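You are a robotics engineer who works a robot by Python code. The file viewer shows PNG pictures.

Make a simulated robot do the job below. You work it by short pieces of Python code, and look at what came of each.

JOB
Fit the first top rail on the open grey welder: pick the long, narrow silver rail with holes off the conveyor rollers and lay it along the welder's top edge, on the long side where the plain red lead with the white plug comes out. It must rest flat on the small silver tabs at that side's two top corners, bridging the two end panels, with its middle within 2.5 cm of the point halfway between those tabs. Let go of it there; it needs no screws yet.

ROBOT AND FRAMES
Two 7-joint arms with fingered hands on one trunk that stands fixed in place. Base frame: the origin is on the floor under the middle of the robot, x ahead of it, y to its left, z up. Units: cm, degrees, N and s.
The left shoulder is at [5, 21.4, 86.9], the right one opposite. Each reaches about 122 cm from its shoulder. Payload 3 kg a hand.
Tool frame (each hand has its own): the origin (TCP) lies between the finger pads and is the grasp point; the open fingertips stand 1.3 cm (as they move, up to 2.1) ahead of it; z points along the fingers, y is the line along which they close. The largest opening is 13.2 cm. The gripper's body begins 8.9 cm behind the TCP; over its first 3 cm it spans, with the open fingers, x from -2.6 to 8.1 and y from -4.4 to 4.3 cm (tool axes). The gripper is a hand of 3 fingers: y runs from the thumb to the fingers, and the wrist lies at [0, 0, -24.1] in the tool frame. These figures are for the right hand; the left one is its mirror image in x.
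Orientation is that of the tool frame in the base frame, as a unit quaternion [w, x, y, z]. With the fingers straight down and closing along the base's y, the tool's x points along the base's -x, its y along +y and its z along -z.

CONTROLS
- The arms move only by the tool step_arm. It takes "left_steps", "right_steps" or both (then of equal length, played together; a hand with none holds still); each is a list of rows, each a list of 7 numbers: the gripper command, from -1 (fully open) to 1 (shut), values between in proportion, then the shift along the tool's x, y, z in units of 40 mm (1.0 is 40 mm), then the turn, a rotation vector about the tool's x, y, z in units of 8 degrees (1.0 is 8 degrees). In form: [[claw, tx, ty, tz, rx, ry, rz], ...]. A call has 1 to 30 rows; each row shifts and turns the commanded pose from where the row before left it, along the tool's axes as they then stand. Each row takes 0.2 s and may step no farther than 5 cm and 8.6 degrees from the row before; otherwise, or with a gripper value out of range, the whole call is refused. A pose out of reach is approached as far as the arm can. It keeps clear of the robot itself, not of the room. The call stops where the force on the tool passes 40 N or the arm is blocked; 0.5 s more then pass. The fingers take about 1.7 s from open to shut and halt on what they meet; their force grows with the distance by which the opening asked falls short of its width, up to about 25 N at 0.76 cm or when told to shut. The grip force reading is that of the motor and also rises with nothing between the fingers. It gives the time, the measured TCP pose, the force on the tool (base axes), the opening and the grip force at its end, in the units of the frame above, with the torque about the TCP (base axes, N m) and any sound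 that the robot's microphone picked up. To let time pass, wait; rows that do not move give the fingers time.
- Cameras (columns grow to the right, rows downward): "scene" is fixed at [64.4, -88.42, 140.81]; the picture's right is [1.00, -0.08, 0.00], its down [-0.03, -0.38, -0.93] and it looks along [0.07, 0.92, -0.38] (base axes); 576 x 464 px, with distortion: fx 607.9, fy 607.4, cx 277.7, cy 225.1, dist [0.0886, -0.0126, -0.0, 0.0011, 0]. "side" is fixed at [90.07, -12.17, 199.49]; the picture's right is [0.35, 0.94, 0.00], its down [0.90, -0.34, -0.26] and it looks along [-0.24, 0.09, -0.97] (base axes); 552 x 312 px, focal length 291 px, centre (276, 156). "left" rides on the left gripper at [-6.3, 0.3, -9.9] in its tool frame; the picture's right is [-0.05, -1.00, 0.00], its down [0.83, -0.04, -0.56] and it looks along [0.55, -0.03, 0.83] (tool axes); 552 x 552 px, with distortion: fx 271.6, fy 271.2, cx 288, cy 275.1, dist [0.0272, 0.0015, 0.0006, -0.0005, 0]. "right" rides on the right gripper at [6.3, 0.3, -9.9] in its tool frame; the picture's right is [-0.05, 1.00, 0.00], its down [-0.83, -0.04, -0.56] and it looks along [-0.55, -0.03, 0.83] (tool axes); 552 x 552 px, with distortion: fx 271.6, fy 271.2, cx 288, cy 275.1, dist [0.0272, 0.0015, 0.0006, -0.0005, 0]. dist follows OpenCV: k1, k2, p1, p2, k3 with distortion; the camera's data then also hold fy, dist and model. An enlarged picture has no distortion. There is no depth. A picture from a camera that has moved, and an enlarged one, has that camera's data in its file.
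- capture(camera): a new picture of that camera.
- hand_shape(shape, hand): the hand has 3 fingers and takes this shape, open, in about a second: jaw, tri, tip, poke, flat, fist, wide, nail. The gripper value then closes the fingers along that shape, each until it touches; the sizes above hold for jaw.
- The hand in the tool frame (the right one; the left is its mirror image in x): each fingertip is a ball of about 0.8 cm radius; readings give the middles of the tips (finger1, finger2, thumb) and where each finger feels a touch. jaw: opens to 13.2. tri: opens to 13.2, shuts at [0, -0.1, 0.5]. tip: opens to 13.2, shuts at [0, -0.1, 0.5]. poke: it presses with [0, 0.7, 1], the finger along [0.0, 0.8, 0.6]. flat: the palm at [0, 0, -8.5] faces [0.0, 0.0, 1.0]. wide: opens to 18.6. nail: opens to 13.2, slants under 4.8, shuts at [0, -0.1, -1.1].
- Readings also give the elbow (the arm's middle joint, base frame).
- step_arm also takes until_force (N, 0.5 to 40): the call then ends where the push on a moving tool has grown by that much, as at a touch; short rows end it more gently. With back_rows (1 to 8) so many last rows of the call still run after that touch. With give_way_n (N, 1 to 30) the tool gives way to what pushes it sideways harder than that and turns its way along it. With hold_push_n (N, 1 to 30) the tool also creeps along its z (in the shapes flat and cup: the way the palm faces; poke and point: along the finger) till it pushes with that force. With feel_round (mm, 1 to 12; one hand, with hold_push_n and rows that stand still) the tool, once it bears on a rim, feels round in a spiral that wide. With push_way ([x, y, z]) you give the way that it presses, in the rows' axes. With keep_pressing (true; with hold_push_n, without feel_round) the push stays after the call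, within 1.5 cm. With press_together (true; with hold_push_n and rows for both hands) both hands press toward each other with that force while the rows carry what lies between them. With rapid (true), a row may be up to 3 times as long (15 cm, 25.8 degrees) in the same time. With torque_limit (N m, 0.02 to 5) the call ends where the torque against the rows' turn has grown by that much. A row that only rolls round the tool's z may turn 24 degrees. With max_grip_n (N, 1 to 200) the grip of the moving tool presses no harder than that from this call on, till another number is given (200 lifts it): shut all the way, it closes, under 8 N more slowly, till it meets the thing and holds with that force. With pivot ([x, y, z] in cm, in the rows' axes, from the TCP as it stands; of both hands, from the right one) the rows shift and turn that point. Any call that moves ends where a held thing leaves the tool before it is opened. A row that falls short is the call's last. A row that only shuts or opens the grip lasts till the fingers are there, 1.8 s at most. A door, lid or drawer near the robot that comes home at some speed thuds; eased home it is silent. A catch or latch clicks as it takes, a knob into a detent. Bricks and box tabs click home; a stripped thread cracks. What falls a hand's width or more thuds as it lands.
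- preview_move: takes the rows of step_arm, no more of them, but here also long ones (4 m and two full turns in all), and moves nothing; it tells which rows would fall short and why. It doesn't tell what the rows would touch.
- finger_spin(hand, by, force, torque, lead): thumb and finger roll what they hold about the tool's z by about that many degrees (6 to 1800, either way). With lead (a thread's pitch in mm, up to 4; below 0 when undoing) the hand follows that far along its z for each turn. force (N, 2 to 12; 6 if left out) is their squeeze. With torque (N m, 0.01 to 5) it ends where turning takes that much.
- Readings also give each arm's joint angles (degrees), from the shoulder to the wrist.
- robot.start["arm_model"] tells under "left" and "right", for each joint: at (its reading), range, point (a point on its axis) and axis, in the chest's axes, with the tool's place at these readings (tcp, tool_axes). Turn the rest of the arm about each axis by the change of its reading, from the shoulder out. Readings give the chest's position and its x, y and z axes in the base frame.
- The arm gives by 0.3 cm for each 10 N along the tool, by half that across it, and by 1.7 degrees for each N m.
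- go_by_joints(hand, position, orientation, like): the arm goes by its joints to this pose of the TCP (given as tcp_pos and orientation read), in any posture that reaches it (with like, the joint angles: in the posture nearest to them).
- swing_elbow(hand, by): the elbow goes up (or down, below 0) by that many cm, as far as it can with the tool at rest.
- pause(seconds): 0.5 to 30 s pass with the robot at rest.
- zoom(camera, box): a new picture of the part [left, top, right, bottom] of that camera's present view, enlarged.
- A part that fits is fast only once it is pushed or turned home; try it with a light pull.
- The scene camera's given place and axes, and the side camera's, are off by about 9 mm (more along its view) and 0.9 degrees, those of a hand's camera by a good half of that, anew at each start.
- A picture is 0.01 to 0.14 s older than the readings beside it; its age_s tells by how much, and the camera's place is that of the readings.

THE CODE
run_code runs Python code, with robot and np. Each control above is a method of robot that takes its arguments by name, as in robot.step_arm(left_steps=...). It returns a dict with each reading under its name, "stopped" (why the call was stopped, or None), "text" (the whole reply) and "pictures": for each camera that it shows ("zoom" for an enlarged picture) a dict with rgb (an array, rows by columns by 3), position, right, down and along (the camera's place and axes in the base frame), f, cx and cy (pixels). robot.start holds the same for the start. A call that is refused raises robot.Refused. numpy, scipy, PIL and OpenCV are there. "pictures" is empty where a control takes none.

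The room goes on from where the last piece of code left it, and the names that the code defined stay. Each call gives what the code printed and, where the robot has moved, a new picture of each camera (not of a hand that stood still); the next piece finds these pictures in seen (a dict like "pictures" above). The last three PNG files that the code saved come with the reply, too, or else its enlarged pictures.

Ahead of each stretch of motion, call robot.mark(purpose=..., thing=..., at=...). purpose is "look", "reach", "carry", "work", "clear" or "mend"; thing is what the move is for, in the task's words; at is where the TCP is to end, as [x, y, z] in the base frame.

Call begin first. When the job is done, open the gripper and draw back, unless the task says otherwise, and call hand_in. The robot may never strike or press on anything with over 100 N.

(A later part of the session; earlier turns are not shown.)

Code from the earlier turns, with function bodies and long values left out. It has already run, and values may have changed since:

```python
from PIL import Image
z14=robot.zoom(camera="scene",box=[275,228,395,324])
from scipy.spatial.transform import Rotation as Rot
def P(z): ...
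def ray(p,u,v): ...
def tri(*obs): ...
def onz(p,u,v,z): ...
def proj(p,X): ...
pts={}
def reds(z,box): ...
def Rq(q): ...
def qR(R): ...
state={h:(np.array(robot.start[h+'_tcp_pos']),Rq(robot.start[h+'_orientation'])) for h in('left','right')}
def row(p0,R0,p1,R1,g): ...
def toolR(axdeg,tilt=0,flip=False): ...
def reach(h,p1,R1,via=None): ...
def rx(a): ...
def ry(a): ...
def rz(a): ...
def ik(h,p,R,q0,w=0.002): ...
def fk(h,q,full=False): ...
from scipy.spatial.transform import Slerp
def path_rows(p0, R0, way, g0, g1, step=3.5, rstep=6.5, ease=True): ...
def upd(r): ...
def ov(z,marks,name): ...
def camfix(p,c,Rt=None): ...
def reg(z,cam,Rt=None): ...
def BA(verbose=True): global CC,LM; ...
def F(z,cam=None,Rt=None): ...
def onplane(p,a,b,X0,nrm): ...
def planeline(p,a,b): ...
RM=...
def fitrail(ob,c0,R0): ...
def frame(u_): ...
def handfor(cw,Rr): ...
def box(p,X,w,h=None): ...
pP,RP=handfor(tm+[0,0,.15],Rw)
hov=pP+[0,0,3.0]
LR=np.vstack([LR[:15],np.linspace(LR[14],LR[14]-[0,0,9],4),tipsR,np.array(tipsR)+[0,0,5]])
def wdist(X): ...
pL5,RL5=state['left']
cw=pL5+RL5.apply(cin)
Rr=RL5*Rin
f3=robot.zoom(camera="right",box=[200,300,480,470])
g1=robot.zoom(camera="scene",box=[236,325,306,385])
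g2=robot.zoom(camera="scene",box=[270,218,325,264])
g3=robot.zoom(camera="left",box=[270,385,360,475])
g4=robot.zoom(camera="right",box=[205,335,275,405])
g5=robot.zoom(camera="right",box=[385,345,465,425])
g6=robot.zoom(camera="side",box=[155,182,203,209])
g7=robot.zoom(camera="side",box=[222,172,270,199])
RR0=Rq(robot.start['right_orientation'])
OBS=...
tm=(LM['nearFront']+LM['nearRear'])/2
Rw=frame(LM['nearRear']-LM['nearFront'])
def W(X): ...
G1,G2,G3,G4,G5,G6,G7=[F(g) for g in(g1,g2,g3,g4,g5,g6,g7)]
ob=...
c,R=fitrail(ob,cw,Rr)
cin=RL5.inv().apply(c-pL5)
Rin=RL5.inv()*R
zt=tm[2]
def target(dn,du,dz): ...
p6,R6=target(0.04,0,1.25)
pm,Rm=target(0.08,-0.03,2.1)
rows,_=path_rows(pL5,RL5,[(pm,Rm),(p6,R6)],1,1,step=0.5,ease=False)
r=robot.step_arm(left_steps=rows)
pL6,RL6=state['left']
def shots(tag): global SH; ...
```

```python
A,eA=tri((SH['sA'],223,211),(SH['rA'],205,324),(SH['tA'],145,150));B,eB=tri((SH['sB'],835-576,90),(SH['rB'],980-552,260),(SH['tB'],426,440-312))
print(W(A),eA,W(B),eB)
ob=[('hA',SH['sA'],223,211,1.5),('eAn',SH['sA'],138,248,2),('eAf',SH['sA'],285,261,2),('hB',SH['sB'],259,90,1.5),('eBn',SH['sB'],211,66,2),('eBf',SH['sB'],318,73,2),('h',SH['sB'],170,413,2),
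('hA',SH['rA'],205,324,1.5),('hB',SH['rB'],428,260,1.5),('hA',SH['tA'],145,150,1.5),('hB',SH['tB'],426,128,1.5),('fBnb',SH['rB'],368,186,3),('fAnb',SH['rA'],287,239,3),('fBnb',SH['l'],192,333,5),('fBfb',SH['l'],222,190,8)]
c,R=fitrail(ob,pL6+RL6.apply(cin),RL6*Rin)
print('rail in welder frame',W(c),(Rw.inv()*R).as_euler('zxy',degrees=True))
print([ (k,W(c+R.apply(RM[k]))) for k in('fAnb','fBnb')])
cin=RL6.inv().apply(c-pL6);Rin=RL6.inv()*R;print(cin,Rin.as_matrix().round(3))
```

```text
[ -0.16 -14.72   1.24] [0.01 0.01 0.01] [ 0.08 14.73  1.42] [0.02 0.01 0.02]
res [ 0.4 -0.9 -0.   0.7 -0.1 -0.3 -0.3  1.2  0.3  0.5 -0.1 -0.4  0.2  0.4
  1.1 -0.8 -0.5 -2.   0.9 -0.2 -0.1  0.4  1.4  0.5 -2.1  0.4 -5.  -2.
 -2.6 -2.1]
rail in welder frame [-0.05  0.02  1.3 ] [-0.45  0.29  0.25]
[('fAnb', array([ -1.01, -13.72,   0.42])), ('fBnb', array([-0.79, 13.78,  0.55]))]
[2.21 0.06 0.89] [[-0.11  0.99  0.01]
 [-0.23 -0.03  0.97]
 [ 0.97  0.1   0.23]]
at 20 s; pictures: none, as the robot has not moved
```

```python
pa,Ra=target(0.02,0,1.05);pb,Rb=target(0.02,0,-0.02)
rows=[row(pL6,RL6,pa,Ra,1)]+path_rows(pa,Ra,[(pb,Rb)],1,1,step=0.18,ease=False)[0]
robot.mark(purpose="carry",thing="silver rail with holes",at=[float(x) for x in target(0.02,0,0.16)[0]])
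r=robot.step_arm(left_steps=rows,until_force=3);upd(r);r7=r
shots('i')
```

```text
time_s: 22.0
left_tcp_pos: [69.03, -27.49, 105.29]
left_orientation: [0.58, 0.465, 0.412, 0.527]
left_ft_force: [0.2, 0.9, 0.7]
left_moment: [-0.04, -0.03, 0.0]
left_opening: 0.66
left_grasp_force: 15.1
left_shape: jaw
left_fingertips: [[-1.18, 0.98, 0.42], [1.18, 0.78, 0.45], [0.02, -0.78, 0.11]]
left_touch: [[-1.19, 0.28, 0.15], [1.11, 0.29, 0.31], [-0.05, -0.6, 0.3]]
left_joint angles: [-38.6, 16.5, -21.6, 24.4, 74.5, -23.5, -15.1]
left_elbow: [24.98, -17.3, 116.68]
right_tcp_pos: [45.51, -27.88, 120.28]
right_orientation: [0.001, 0.052, 0.999, 0.0]
right_ft_force: [-0.5, -0.7, 1.3]
right_moment: [0.0, -0.04, 0.01]
right_opening: 13.17
right_grasp_force: 0.0
right_shape: jaw
right_fingertips: [[1.18, 7.4, 0.53], [-1.18, 7.44, 0.46], [0.03, -7.5, 0.35]]
right_joint angles: [7.1, 1.1, 1.1, 18.3, -2.3, 34.5, -91.8]
right_elbow: [20.58, -24.48, 149.91]
left joints allow a turn about the tool's z of: [150.0, -190.0]
chest position: [0.01, -0.04, 95.47]
chest axes: [[1.0, 0.0, 0.0], [0.0, 1.0, 0.0], [0.0, 0.0, 1.0]]
stopped in row 7 (left hand): the force on the tool changed by as much as was asked; the commanded pose now lies on the row's line, as far along as the tool got
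predicted [ 0.08 -0.06  0.1 ] [0.   0.23 0.24]
sA {'hA': [248.0, 313.0]}
sB {'hB': [258.0, 174.0]}
rA {'hA': [218.0, 268.0]}
rB {'hB': [392.0, 203.0]}
tA {'hA': [159.0, 164.0]}
tB {'hB': [426.0, 137.0]}
l {'hB': [133.0, 249.0]}
at 22 s; pictures: scene, left, side, i_scene.png, i_right.png, i_top_left.png
```

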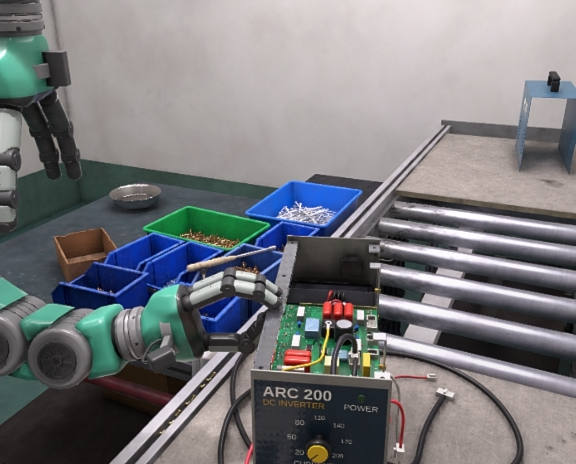

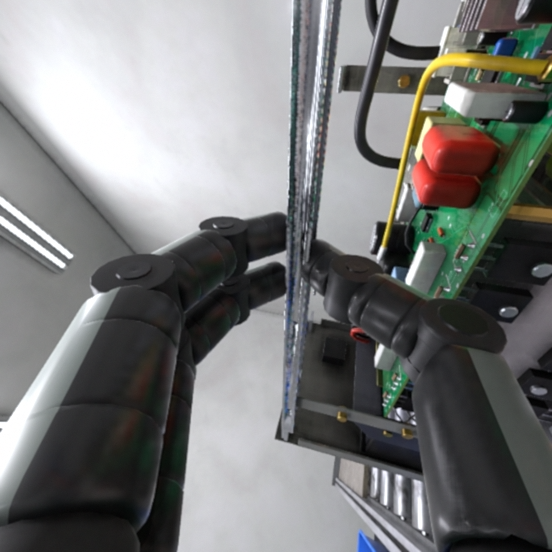

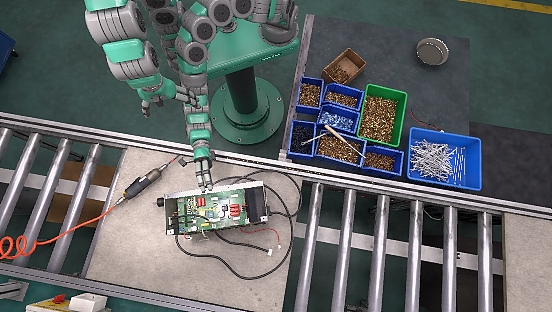

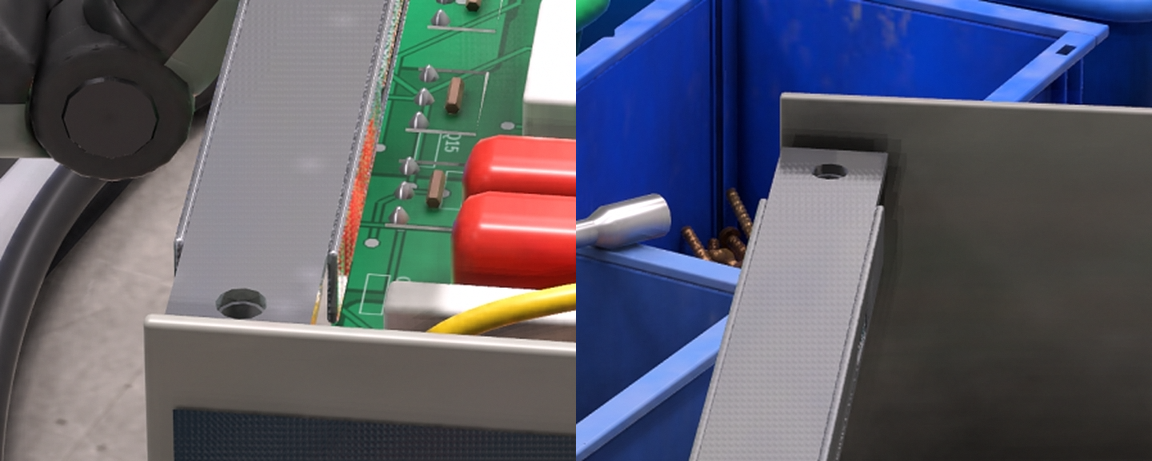

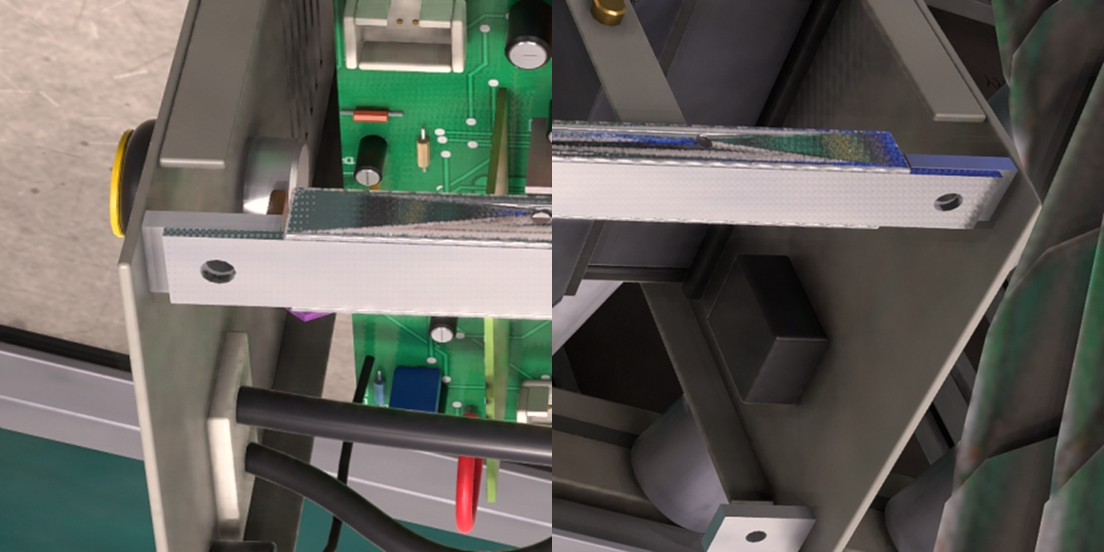

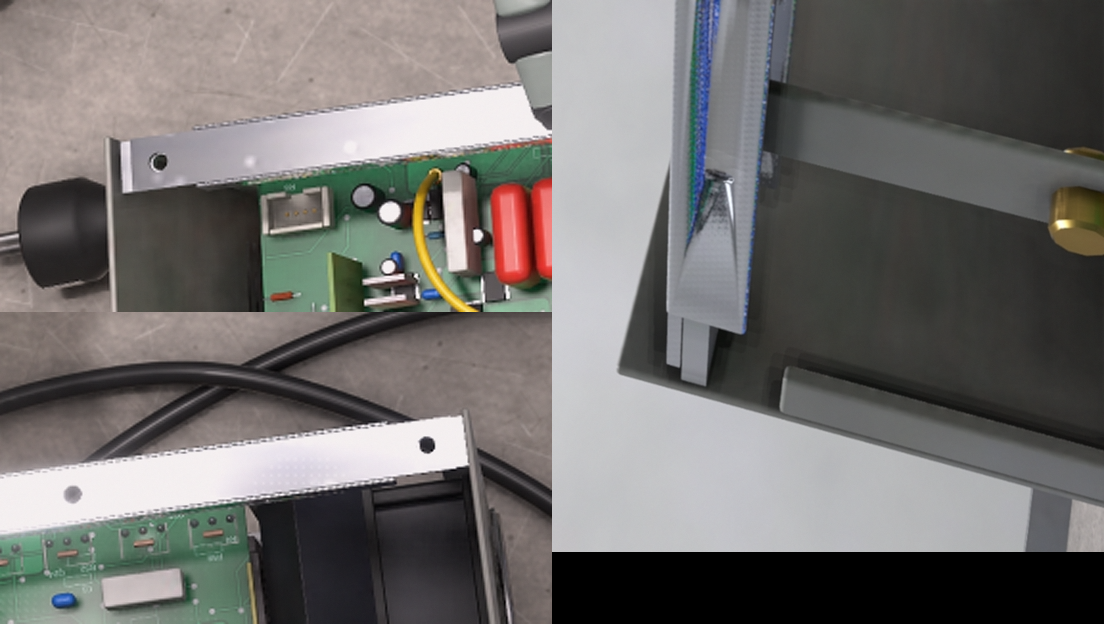

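```python
A,eA=tri((SH['sA'],241,302),(SH['rA'],218,271),(SH['tA'],158,162));B,eB=tri((SH['sB'],253,171),(SH['rB'],396,202),(SH['tB'],427,133))
print(W(A),W(B))
pL7,RL7=state['left'];nw=Rw.as_matrix()[:,0];uw=Rw.as_matrix()[:,1]
rel=[[g,0,0,0,0,0,0] for g in(0.88,0.78,0.66,0.56)]
pc=pL7-3.2*nw
ra,_=path_rows(pL7,RL7,[(pc,RL7)],0.56,0.56,step=1.1,ease=False)
Rend=Rot.from_euler('z',-14,degrees=True)*toolR(9,88)
pend=pL7-14*nw+4*uw+[0,0,0.5]
rb,poses=path_rows(pc,RL7,[(pL7-7.5*nw+0.8*uw+[0,0,.1],Slerp([0,1],Rot.concatenate([RL7,Rend]))(0.3)),(pend,Rend)],0.5,-1,step=1.5,ease=False)
print(len(rel+ra+rb),pend,robot.preview_move(left_steps=rel+ra+rb)['text'])
q=np.array(r7['left_joint angles'])
for p,R_ in poses:
    q,e1_,e2_=ik('left',p,R_,q);L=fk('left',q,True)[2]
    print(p,q.round(0),round(e1_,2),'right arm',round(np.linalg.norm(L[3:,None]-LR[None],axis=2).min(),1),'min z',L[8:,2].min().round(1))
print(L)
```

```text
[  0.02 -14.75   0.15] [-0.   14.69  0.19]
15 [ 56.19 -20.63 105.79] every row is in reach
left fingertips at the last pose, as now bent (base frame): [[56.1, -21.9, 106.7], [57.0, -19.6, 106.6], [56.3, -20.6, 105.0]]
[ 64.53 -26.31 105.32] [-44.  15. -23.  27.  77. -23.  -8.] 0.0 right arm 14.1 min z 100.4
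[ 63.18 -25.77 105.35] [-46.  14. -24.  28.  77. -22.  -5.] 0.0 right arm 12.9 min z 101.1
[ 61.88 -25.13 105.39] [-47.  13. -25.  30.  76. -21.  -0.] 0.0 right arm 11.9 min z 101.8
[ 60.65 -24.39 105.45] [-49.  12. -26.  31.  73. -19.   5.] 0.0 right arm 10.8 min z 102.7
[ 59.48 -23.54 105.52] [-51.  11. -26.  33.  68. -18.  12.] 0.0 right arm 10.4 min z 103.7
[ 58.36 -22.61 105.61] [-53.  10. -26.  34.  62. -18.  18.] 0.0 right arm 10.8 min z 104.7
[ 57.26 -21.63 105.7 ] [-55.   9. -24.  35.  54. -18.  22.] 0.0 right arm 11.6 min z 105.7
[ 56.19 -20.63 105.79] [-56.   8. -22.  37.  47. -19.  26.] 0.0 right arm 12.6 min z 105.8
[[  5.01  21.34  86.97]
 [  5.01  21.34  95.47]
 [  5.61  20.45 102.97]
 [  6.81  18.7  110.24]
 [  8.57  16.1  117.14]
 [  7.81  12.08 123.51]
 [  4.65   7.24 128.4 ]
 [  4.42  -0.05 130.45]
 [  7.23  -6.9  128.85]
 [ 11.96 -10.61 124.23]
 [ 16.74  -9.7  118.43]
 [ 20.86  -8.92 113.41]
 [ 27.05  -9.39 109.07]
 [ 33.99 -11.21 106.63]
 [ 39.51 -13.55 106.42]
 [ 56.19 -20.63 105.79]]
at 22 s; pictures: scene, side
```

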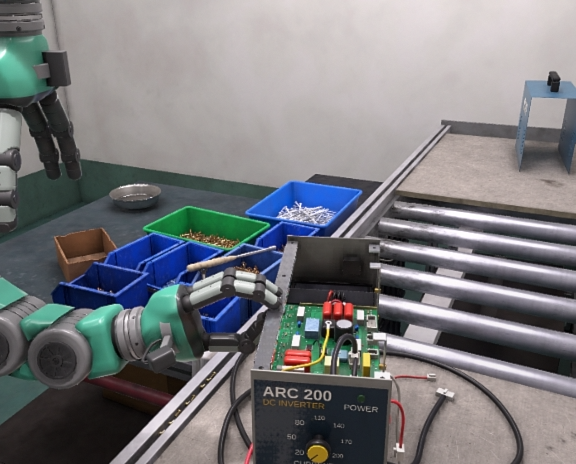

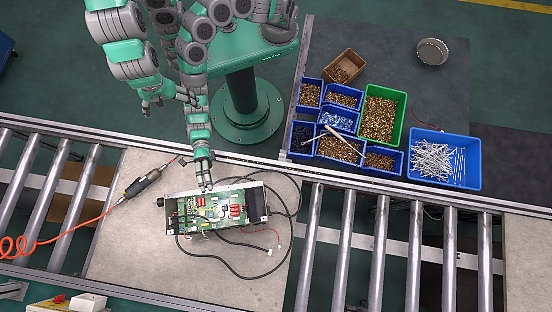

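```python
robot.mark(purpose="clear",thing="silver rail with holes",at=[float(x) for x in pL7])
r=robot.step_arm(left_steps=rel);upd(r);r8=r
shots('j')
pL8,RL8=state['left']
best=[]
for back,side_,up,yaw,tilt in [(12,3,0.5,-14,88),(12,5,0.5,-25,88),(12,6,1,-30,85),(12,8,1,-25,85),(12,2,1,-35,85),(12,0,1,-35,88),(11,8,2,-20,80),(12,10,1,-15,85)]:
    Rend=Rot.from_euler('z',yaw,degrees=True)*toolR(9,tilt);pend=pL8-back*nw+side_*uw+[0,0,up];pc=pL8-3.2*nw
    rb,poses=path_rows(pc,RL8,[(pend,Rend)],0.5,-1,step=1.5,rstep=5,ease=False)
    q=np.array(r8['left_joint angles']);dm=[]
    for p,R_ in poses:
        q,e1_,e2_=ik('left',p,R_,q);L=fk('left',q,True)[2];Lh=np.vstack([L[3:],np.linspace(L[14],L[15],5)]);dm.append(np.linalg.norm(Lh[:,None]-LR[None],axis=2).min())
    print(back,side_,up,yaw,tilt,np.round(dm,1),q.round(0))
```

```text
time_s: 23.8
left_tcp_pos: [69.03, -27.49, 105.27]
left_orientation: [0.58, 0.465, 0.411, 0.528]
left_ft_force: [0.1, -0.6, 0.4]
left_mean force: [0.3, 0.04, 0.23]
left_moment: [0.0, 0.04, 0.01]
left_opening: 2.82
left_grasp_force: 0.1
left_shape: jaw
left_fingertips: [[-1.23, 2.22, 0.64], [1.17, 2.19, 0.48], [0.0, -2.23, 0.39]]
left_joint angles: [-38.6, 16.5, -21.6, 24.4, 74.5, -23.5, -15.1]
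left_elbow: [24.98, -17.3, 116.68]
right_tcp_pos: [45.51, -27.88, 120.29]
right_orientation: [0.001, 0.052, 0.999, 0.0]
right_ft_force: [-0.3, -1.0, -0.1]
right_mean force: [-0.18, -0.02, -0.06]
right_moment: [-0.02, 0.03, 0.0]
right_opening: 13.17
right_grasp_force: 0.2
right_shape: jaw
right_fingertips: [[1.18, 7.4, 0.53], [-1.18, 7.44, 0.46], [0.03, -7.5, 0.35]]
right_joint angles: [7.1, 1.1, 1.1, 18.3, -2.3, 34.5, -91.8]
right_elbow: [20.58, -24.48, 149.91]
left joints allow a turn about the tool's z of: [150.0, -190.0]
chest position: [0.01, -0.04, 95.47]
chest axes: [[1.0, 0.0, 0.0], [0.0, 1.0, 0.0], [0.0, 0.0, 1.0]]
predicted [ 0.08 -0.06  0.08] [0.02 0.36 0.15]
sA {'hA': [248.0, 317.0]}
sB {'hB': [258.0, 173.0]}
rA {'hA': [218.0, 266.0]}
rB {'hB': [392.0, 204.0]}
tA {'hA': [160.0, 164.0]}
tB {'hB': [425.0, 136.0]}
l {'hB': [130.0, 249.0]}
12 3 0.5 -14 88 [14.2 13.1 12.4 11.7 11.7 12.2 12.8] [-52.   9. -23.  35.  47. -18.  24.]
12 5 0.5 -25 88 [14.2 13.2 12.9 13.3 14.3 15.3 15. ] [-43.   7.  -6.  37.  13. -25.   9.]
12 6 1 -30 85 [14.3 13.5 13.2 13.7 15.  15.2 15.1 15.1] [-35.   6.   2.  37.  -5. -23.  -2.]
12 8 1 -25 85 [14.3 13.5 13.2 13.6 14.8 15.5 15.5 15.4] [-37.   5.  -2.  37.   5. -23.   2.]
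12 2 1 -35 85 [14.4 13.5 13.1 13.2 13.9 14.6 14.4 14.2 13.9] [-39.   7. -24.  37.   8. -24.  43.]
12 0 1 -35 88 [14.4 13.5 13.  12.9 13.3 14.  14.5 14.2 13.8] [-41.   8. -25.  36.  15. -24.  44.]
11 8 2 -20 80 [14.4 13.6 13.4 14.  13.9 13.7 13.8 14.1] [-41.   5. -17.  36.  16. -18.  27.]
12 10 1 -15 85 [14.5 13.7 13.1 13.  13.4 14.3 15.2 15.8 15.7] [-46.   6. -10.  37.  28. -21.  11.]
at 24 s; pictures: scene, left, side, j_scene.png, j_right.png, j_top_left.png
```

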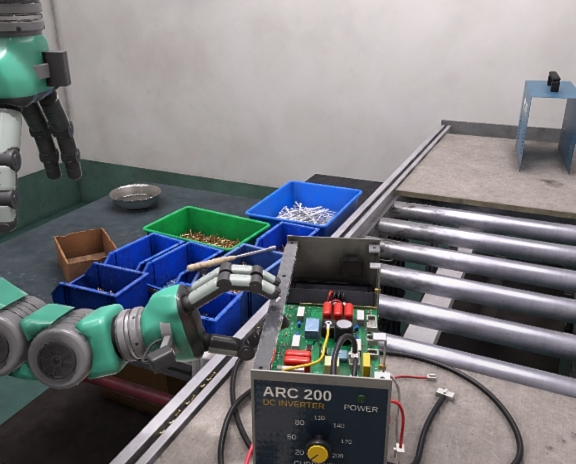

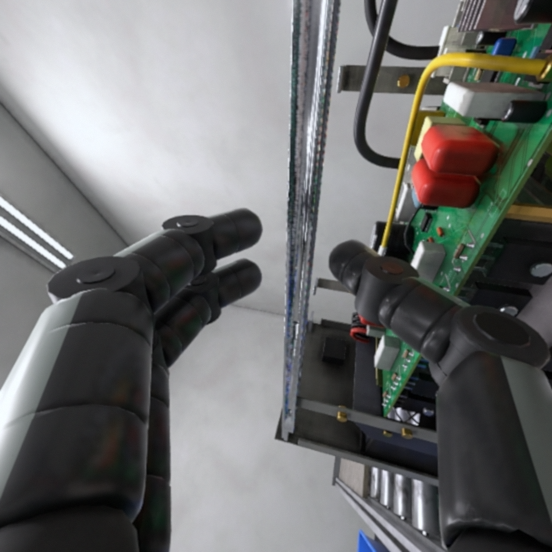

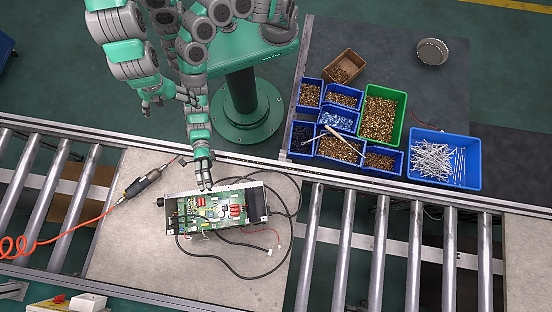

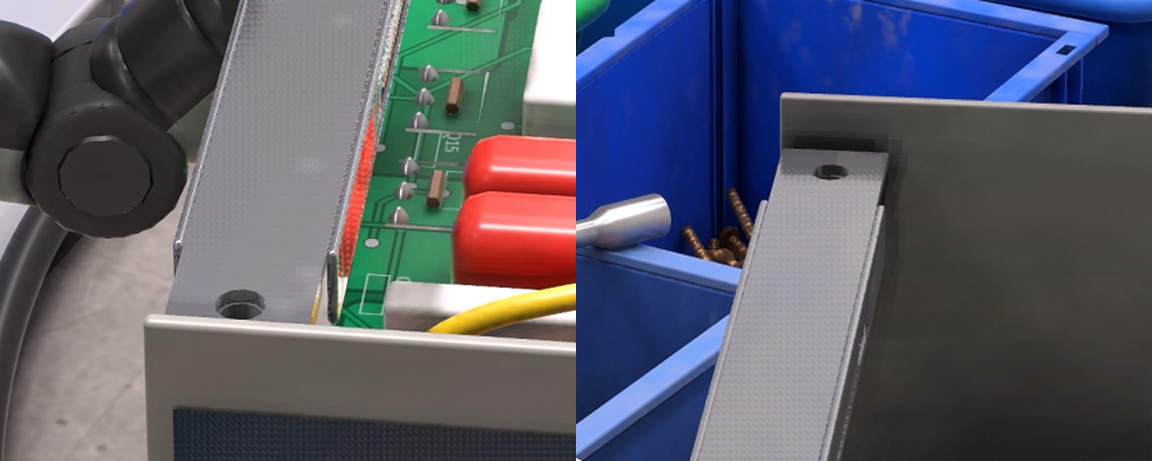

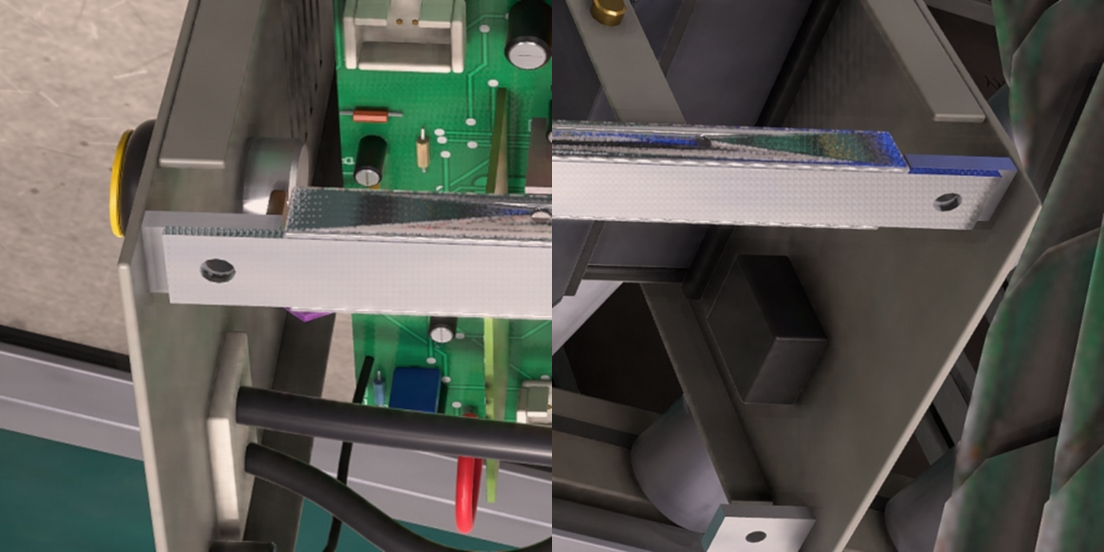

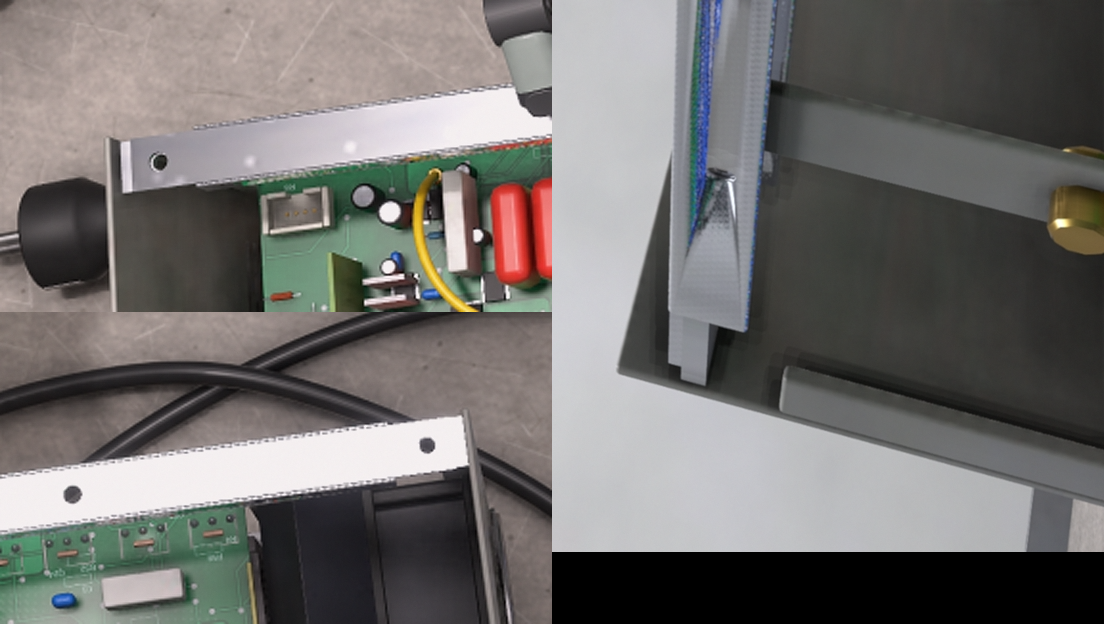

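```python
pc=pL8-3.2*nw
ra,_=path_rows(pL8,RL8,[(pc,RL8)],0.56,0.56,step=1.1,ease=False)
Rend=Rot.from_euler('z',-25,degrees=True)*toolR(9,85);pend=pL8-12*nw+8*uw+[0,0,1]
rb,poses=path_rows(pc,RL8,[(pend,Rend)],0.56,-1,step=1.5,rstep=5,ease=False)
pv=robot.preview_move(left_steps=ra+rb)['text'].split('\n')[0];print(pv)
if pv.startswith('every'):
    robot.mark(purpose="clear",thing="silver rail with holes",at=[float(x) for x in pend])
    r=robot.step_arm(left_steps=ra+rb);upd(r)
    k1=robot.zoom(camera="right",box=[190,230,470,440])
    k2=robot.zoom(camera="side",box=[150,160,300,260])
    k3=robot.zoom(camera="scene",box=[230,220,400,400])
```

```text
left hand would fall short: row 10, 11 (row 10: joint 4 at its end (1 is at the shoulder); short by 0.8 cm and 2.0 degrees; no clear posture reaches the last pose from here; it does with the tool turned by [8.0, 12.0, 0.0] degrees about the base axes)
at 24 s; pictures: scene, side
```

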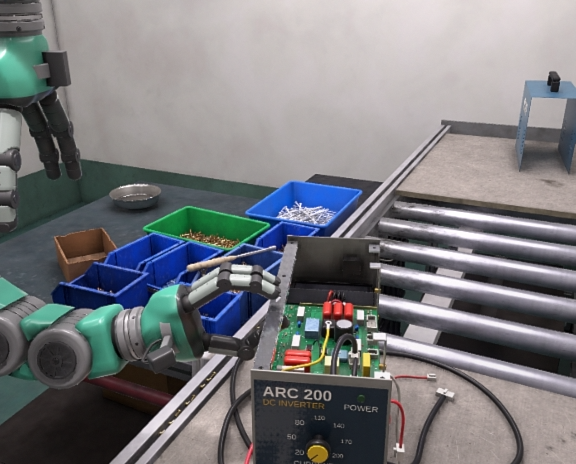

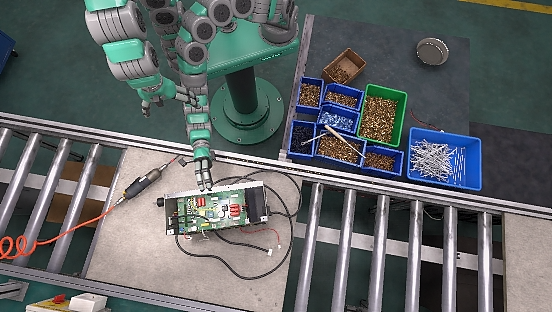

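```python
for back,side_,up,yaw,tilt in [(12,5,1,-25,80),(11.5,6,1,-22,80),(11,5,1,-22,82),(12,3,0.5,-14,88)]:
    Rend=Rot.from_euler('z',yaw,degrees=True)*toolR(9,tilt);pend=pL8-back*nw+side_*uw+[0,0,up]
    rb,poses=path_rows(pc,RL8,[(pend,Rend)],0.56,-1,step=1.5,rstep=5,ease=False)
    pv=robot.preview_move(left_steps=ra+rb)['text'].split('\n')[0]
    q=np.array(r8['left_joint angles']);dm=[]
    for p,R_ in poses:
        q,e1_,e2_=ik('left',p,R_,q);L=fk('left',q,True)[2];Lh=np.vstack([L[3:],np.linspace(L[14],L[15],5)]);dm.append(np.linalg.norm(Lh[:,None]-LR[None],axis=2).min())
    print(back,side_,up,yaw,tilt,pv[:60],np.round(dm,1))
    if pv.startswith('every'):break
if pv.startswith('every'):
    robot.mark(purpose="clear",thing="silver rail with holes",at=[float(x) for x in pend])
    r=robot.step_arm(left_steps=ra+rb);upd(r)
    k1=robot.zoom(camera="right",box=[190,230,470,440])
    k2=robot.zoom(camera="side",box=[150,160,300,260])
    k3=robot.zoom(camera="scene",box=[230,220,400,400])
```

```text
12 5 1 -25 80 every row is in reach [14.2 13.3 13.1 13.6 14.1 13.8 13.7 13.7]
time_s: 26.6
left_tcp_pos: [58.21, -20.03, 106.3]
left_orientation: [0.568, 0.675, 0.36, 0.303]
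left_ft_force: [-0.6, 0.5, 0.1]
left_moment: [-0.01, -0.02, -0.02]
left_opening: 11.14
left_grasp_force: 0.1
left_shape: jaw
left_fingertips: [[-1.16, 6.76, 0.58], [1.17, 6.75, 0.65], [-0.04, -6.92, 0.49]]
left_joint angles: [-42.7, 5.4, -19.4, 36.4, 12.9, -18.5, 33.4]
left_elbow: [17.73, -5.16, 129.33]
right_tcp_pos: [45.51, -27.88, 120.28]
right_orientation: [0.001, 0.052, 0.999, 0.0]
right_ft_force: [0.0, -0.2, 0.4]
right_moment: [0.01, 0.01, 0.03]
right_opening: 13.17
right_grasp_force: 0.0
right_shape: jaw
right_fingertips: [[1.18, 7.4, 0.53], [-1.18, 7.44, 0.46], [0.03, -7.5, 0.35]]
right_joint angles: [7.1, 1.1, 1.1, 18.3, -2.3, 34.5, -91.8]
right_elbow: [20.58, -24.48, 149.91]
left joints allow a turn about the tool's z of: [20.0, -220.0]
chest position: [0.01, -0.04, 95.47]
chest axes: [[1.0, 0.0, 0.0], [0.0, 1.0, 0.0], [0.0, 0.0, 1.0]]
at 27 s; pictures: scene, left, side, 163_zoom.png, 164_zoom.png, 165_zoom.png
```

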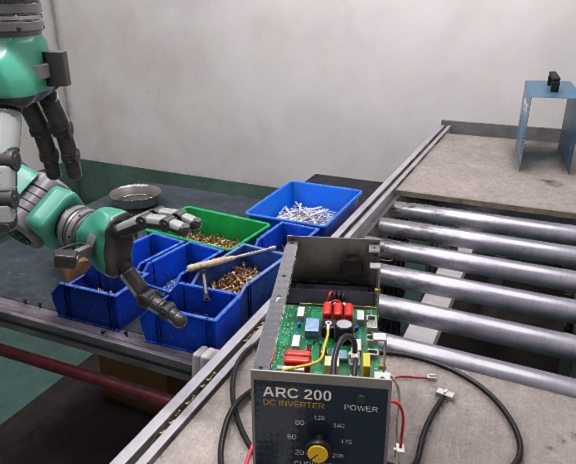

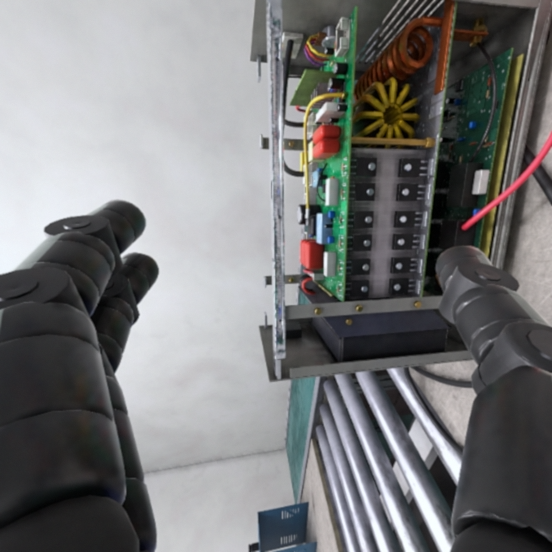

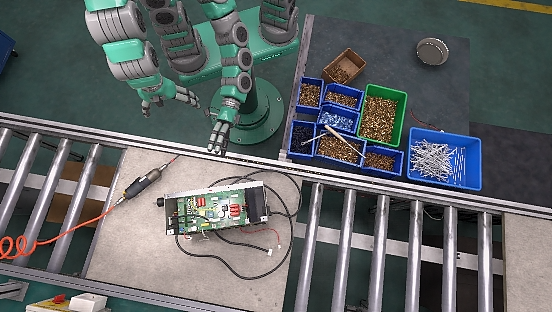

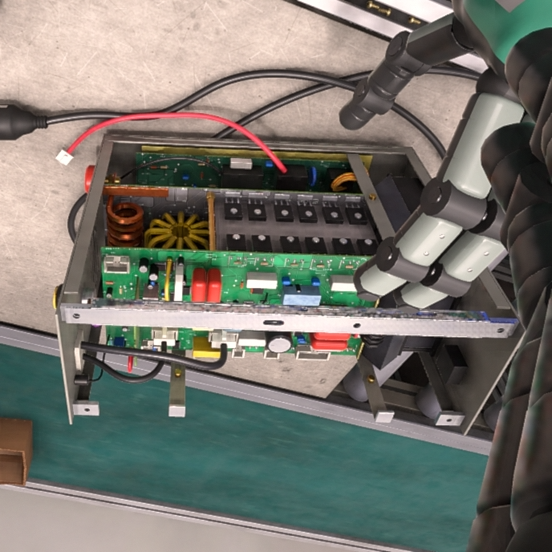

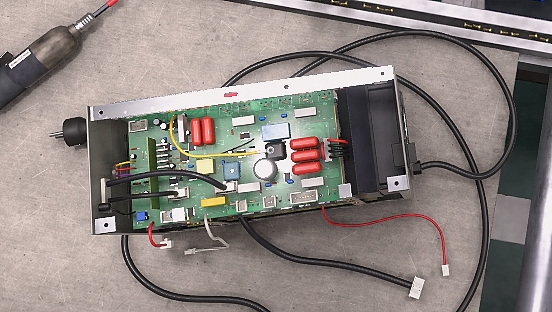

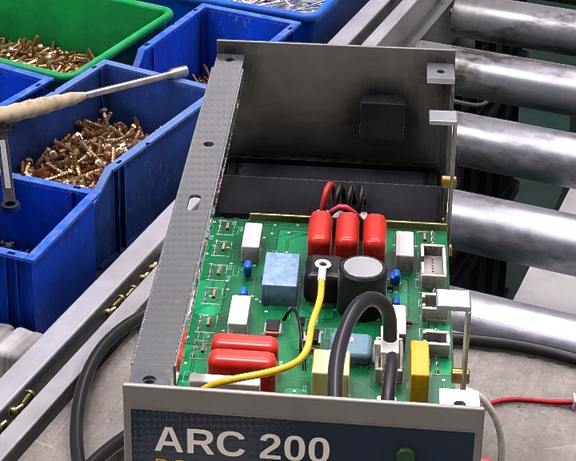

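```python
K1,K2,K3=F(k1,'right',RR0),F(k2,'side'),F(k3,'scene')
A,eA=tri((K1,75,315),(K2,101,112),(K3,150,379));B,eB=tri((K1,498,330),(K2,383,73),(K3,231,58))
print('front hole',W(A),eA,'rear hole',W(B),eB,'middle',W((A+B)/2))
print('far tabs now',W(tri((K1,87,409),(K2,105,225),(K3,460,403))[0]),W(LM['farFront']))
```

```text
front hole [ -0.   -14.76   0.12] [0.08 0.06 0.05] rear hole [ 0.04 14.68  0.2 ] [0.14 0.11 0.09] middle [ 0.02 -0.04  0.16]
far tabs now [ 11.41 -14.76  -0.01] [ 11.4  -14.71   0.01]
at 27 s; pictures: none, as the robot has not moved
```

Request:
hand_in()

```text
Handed in.
```

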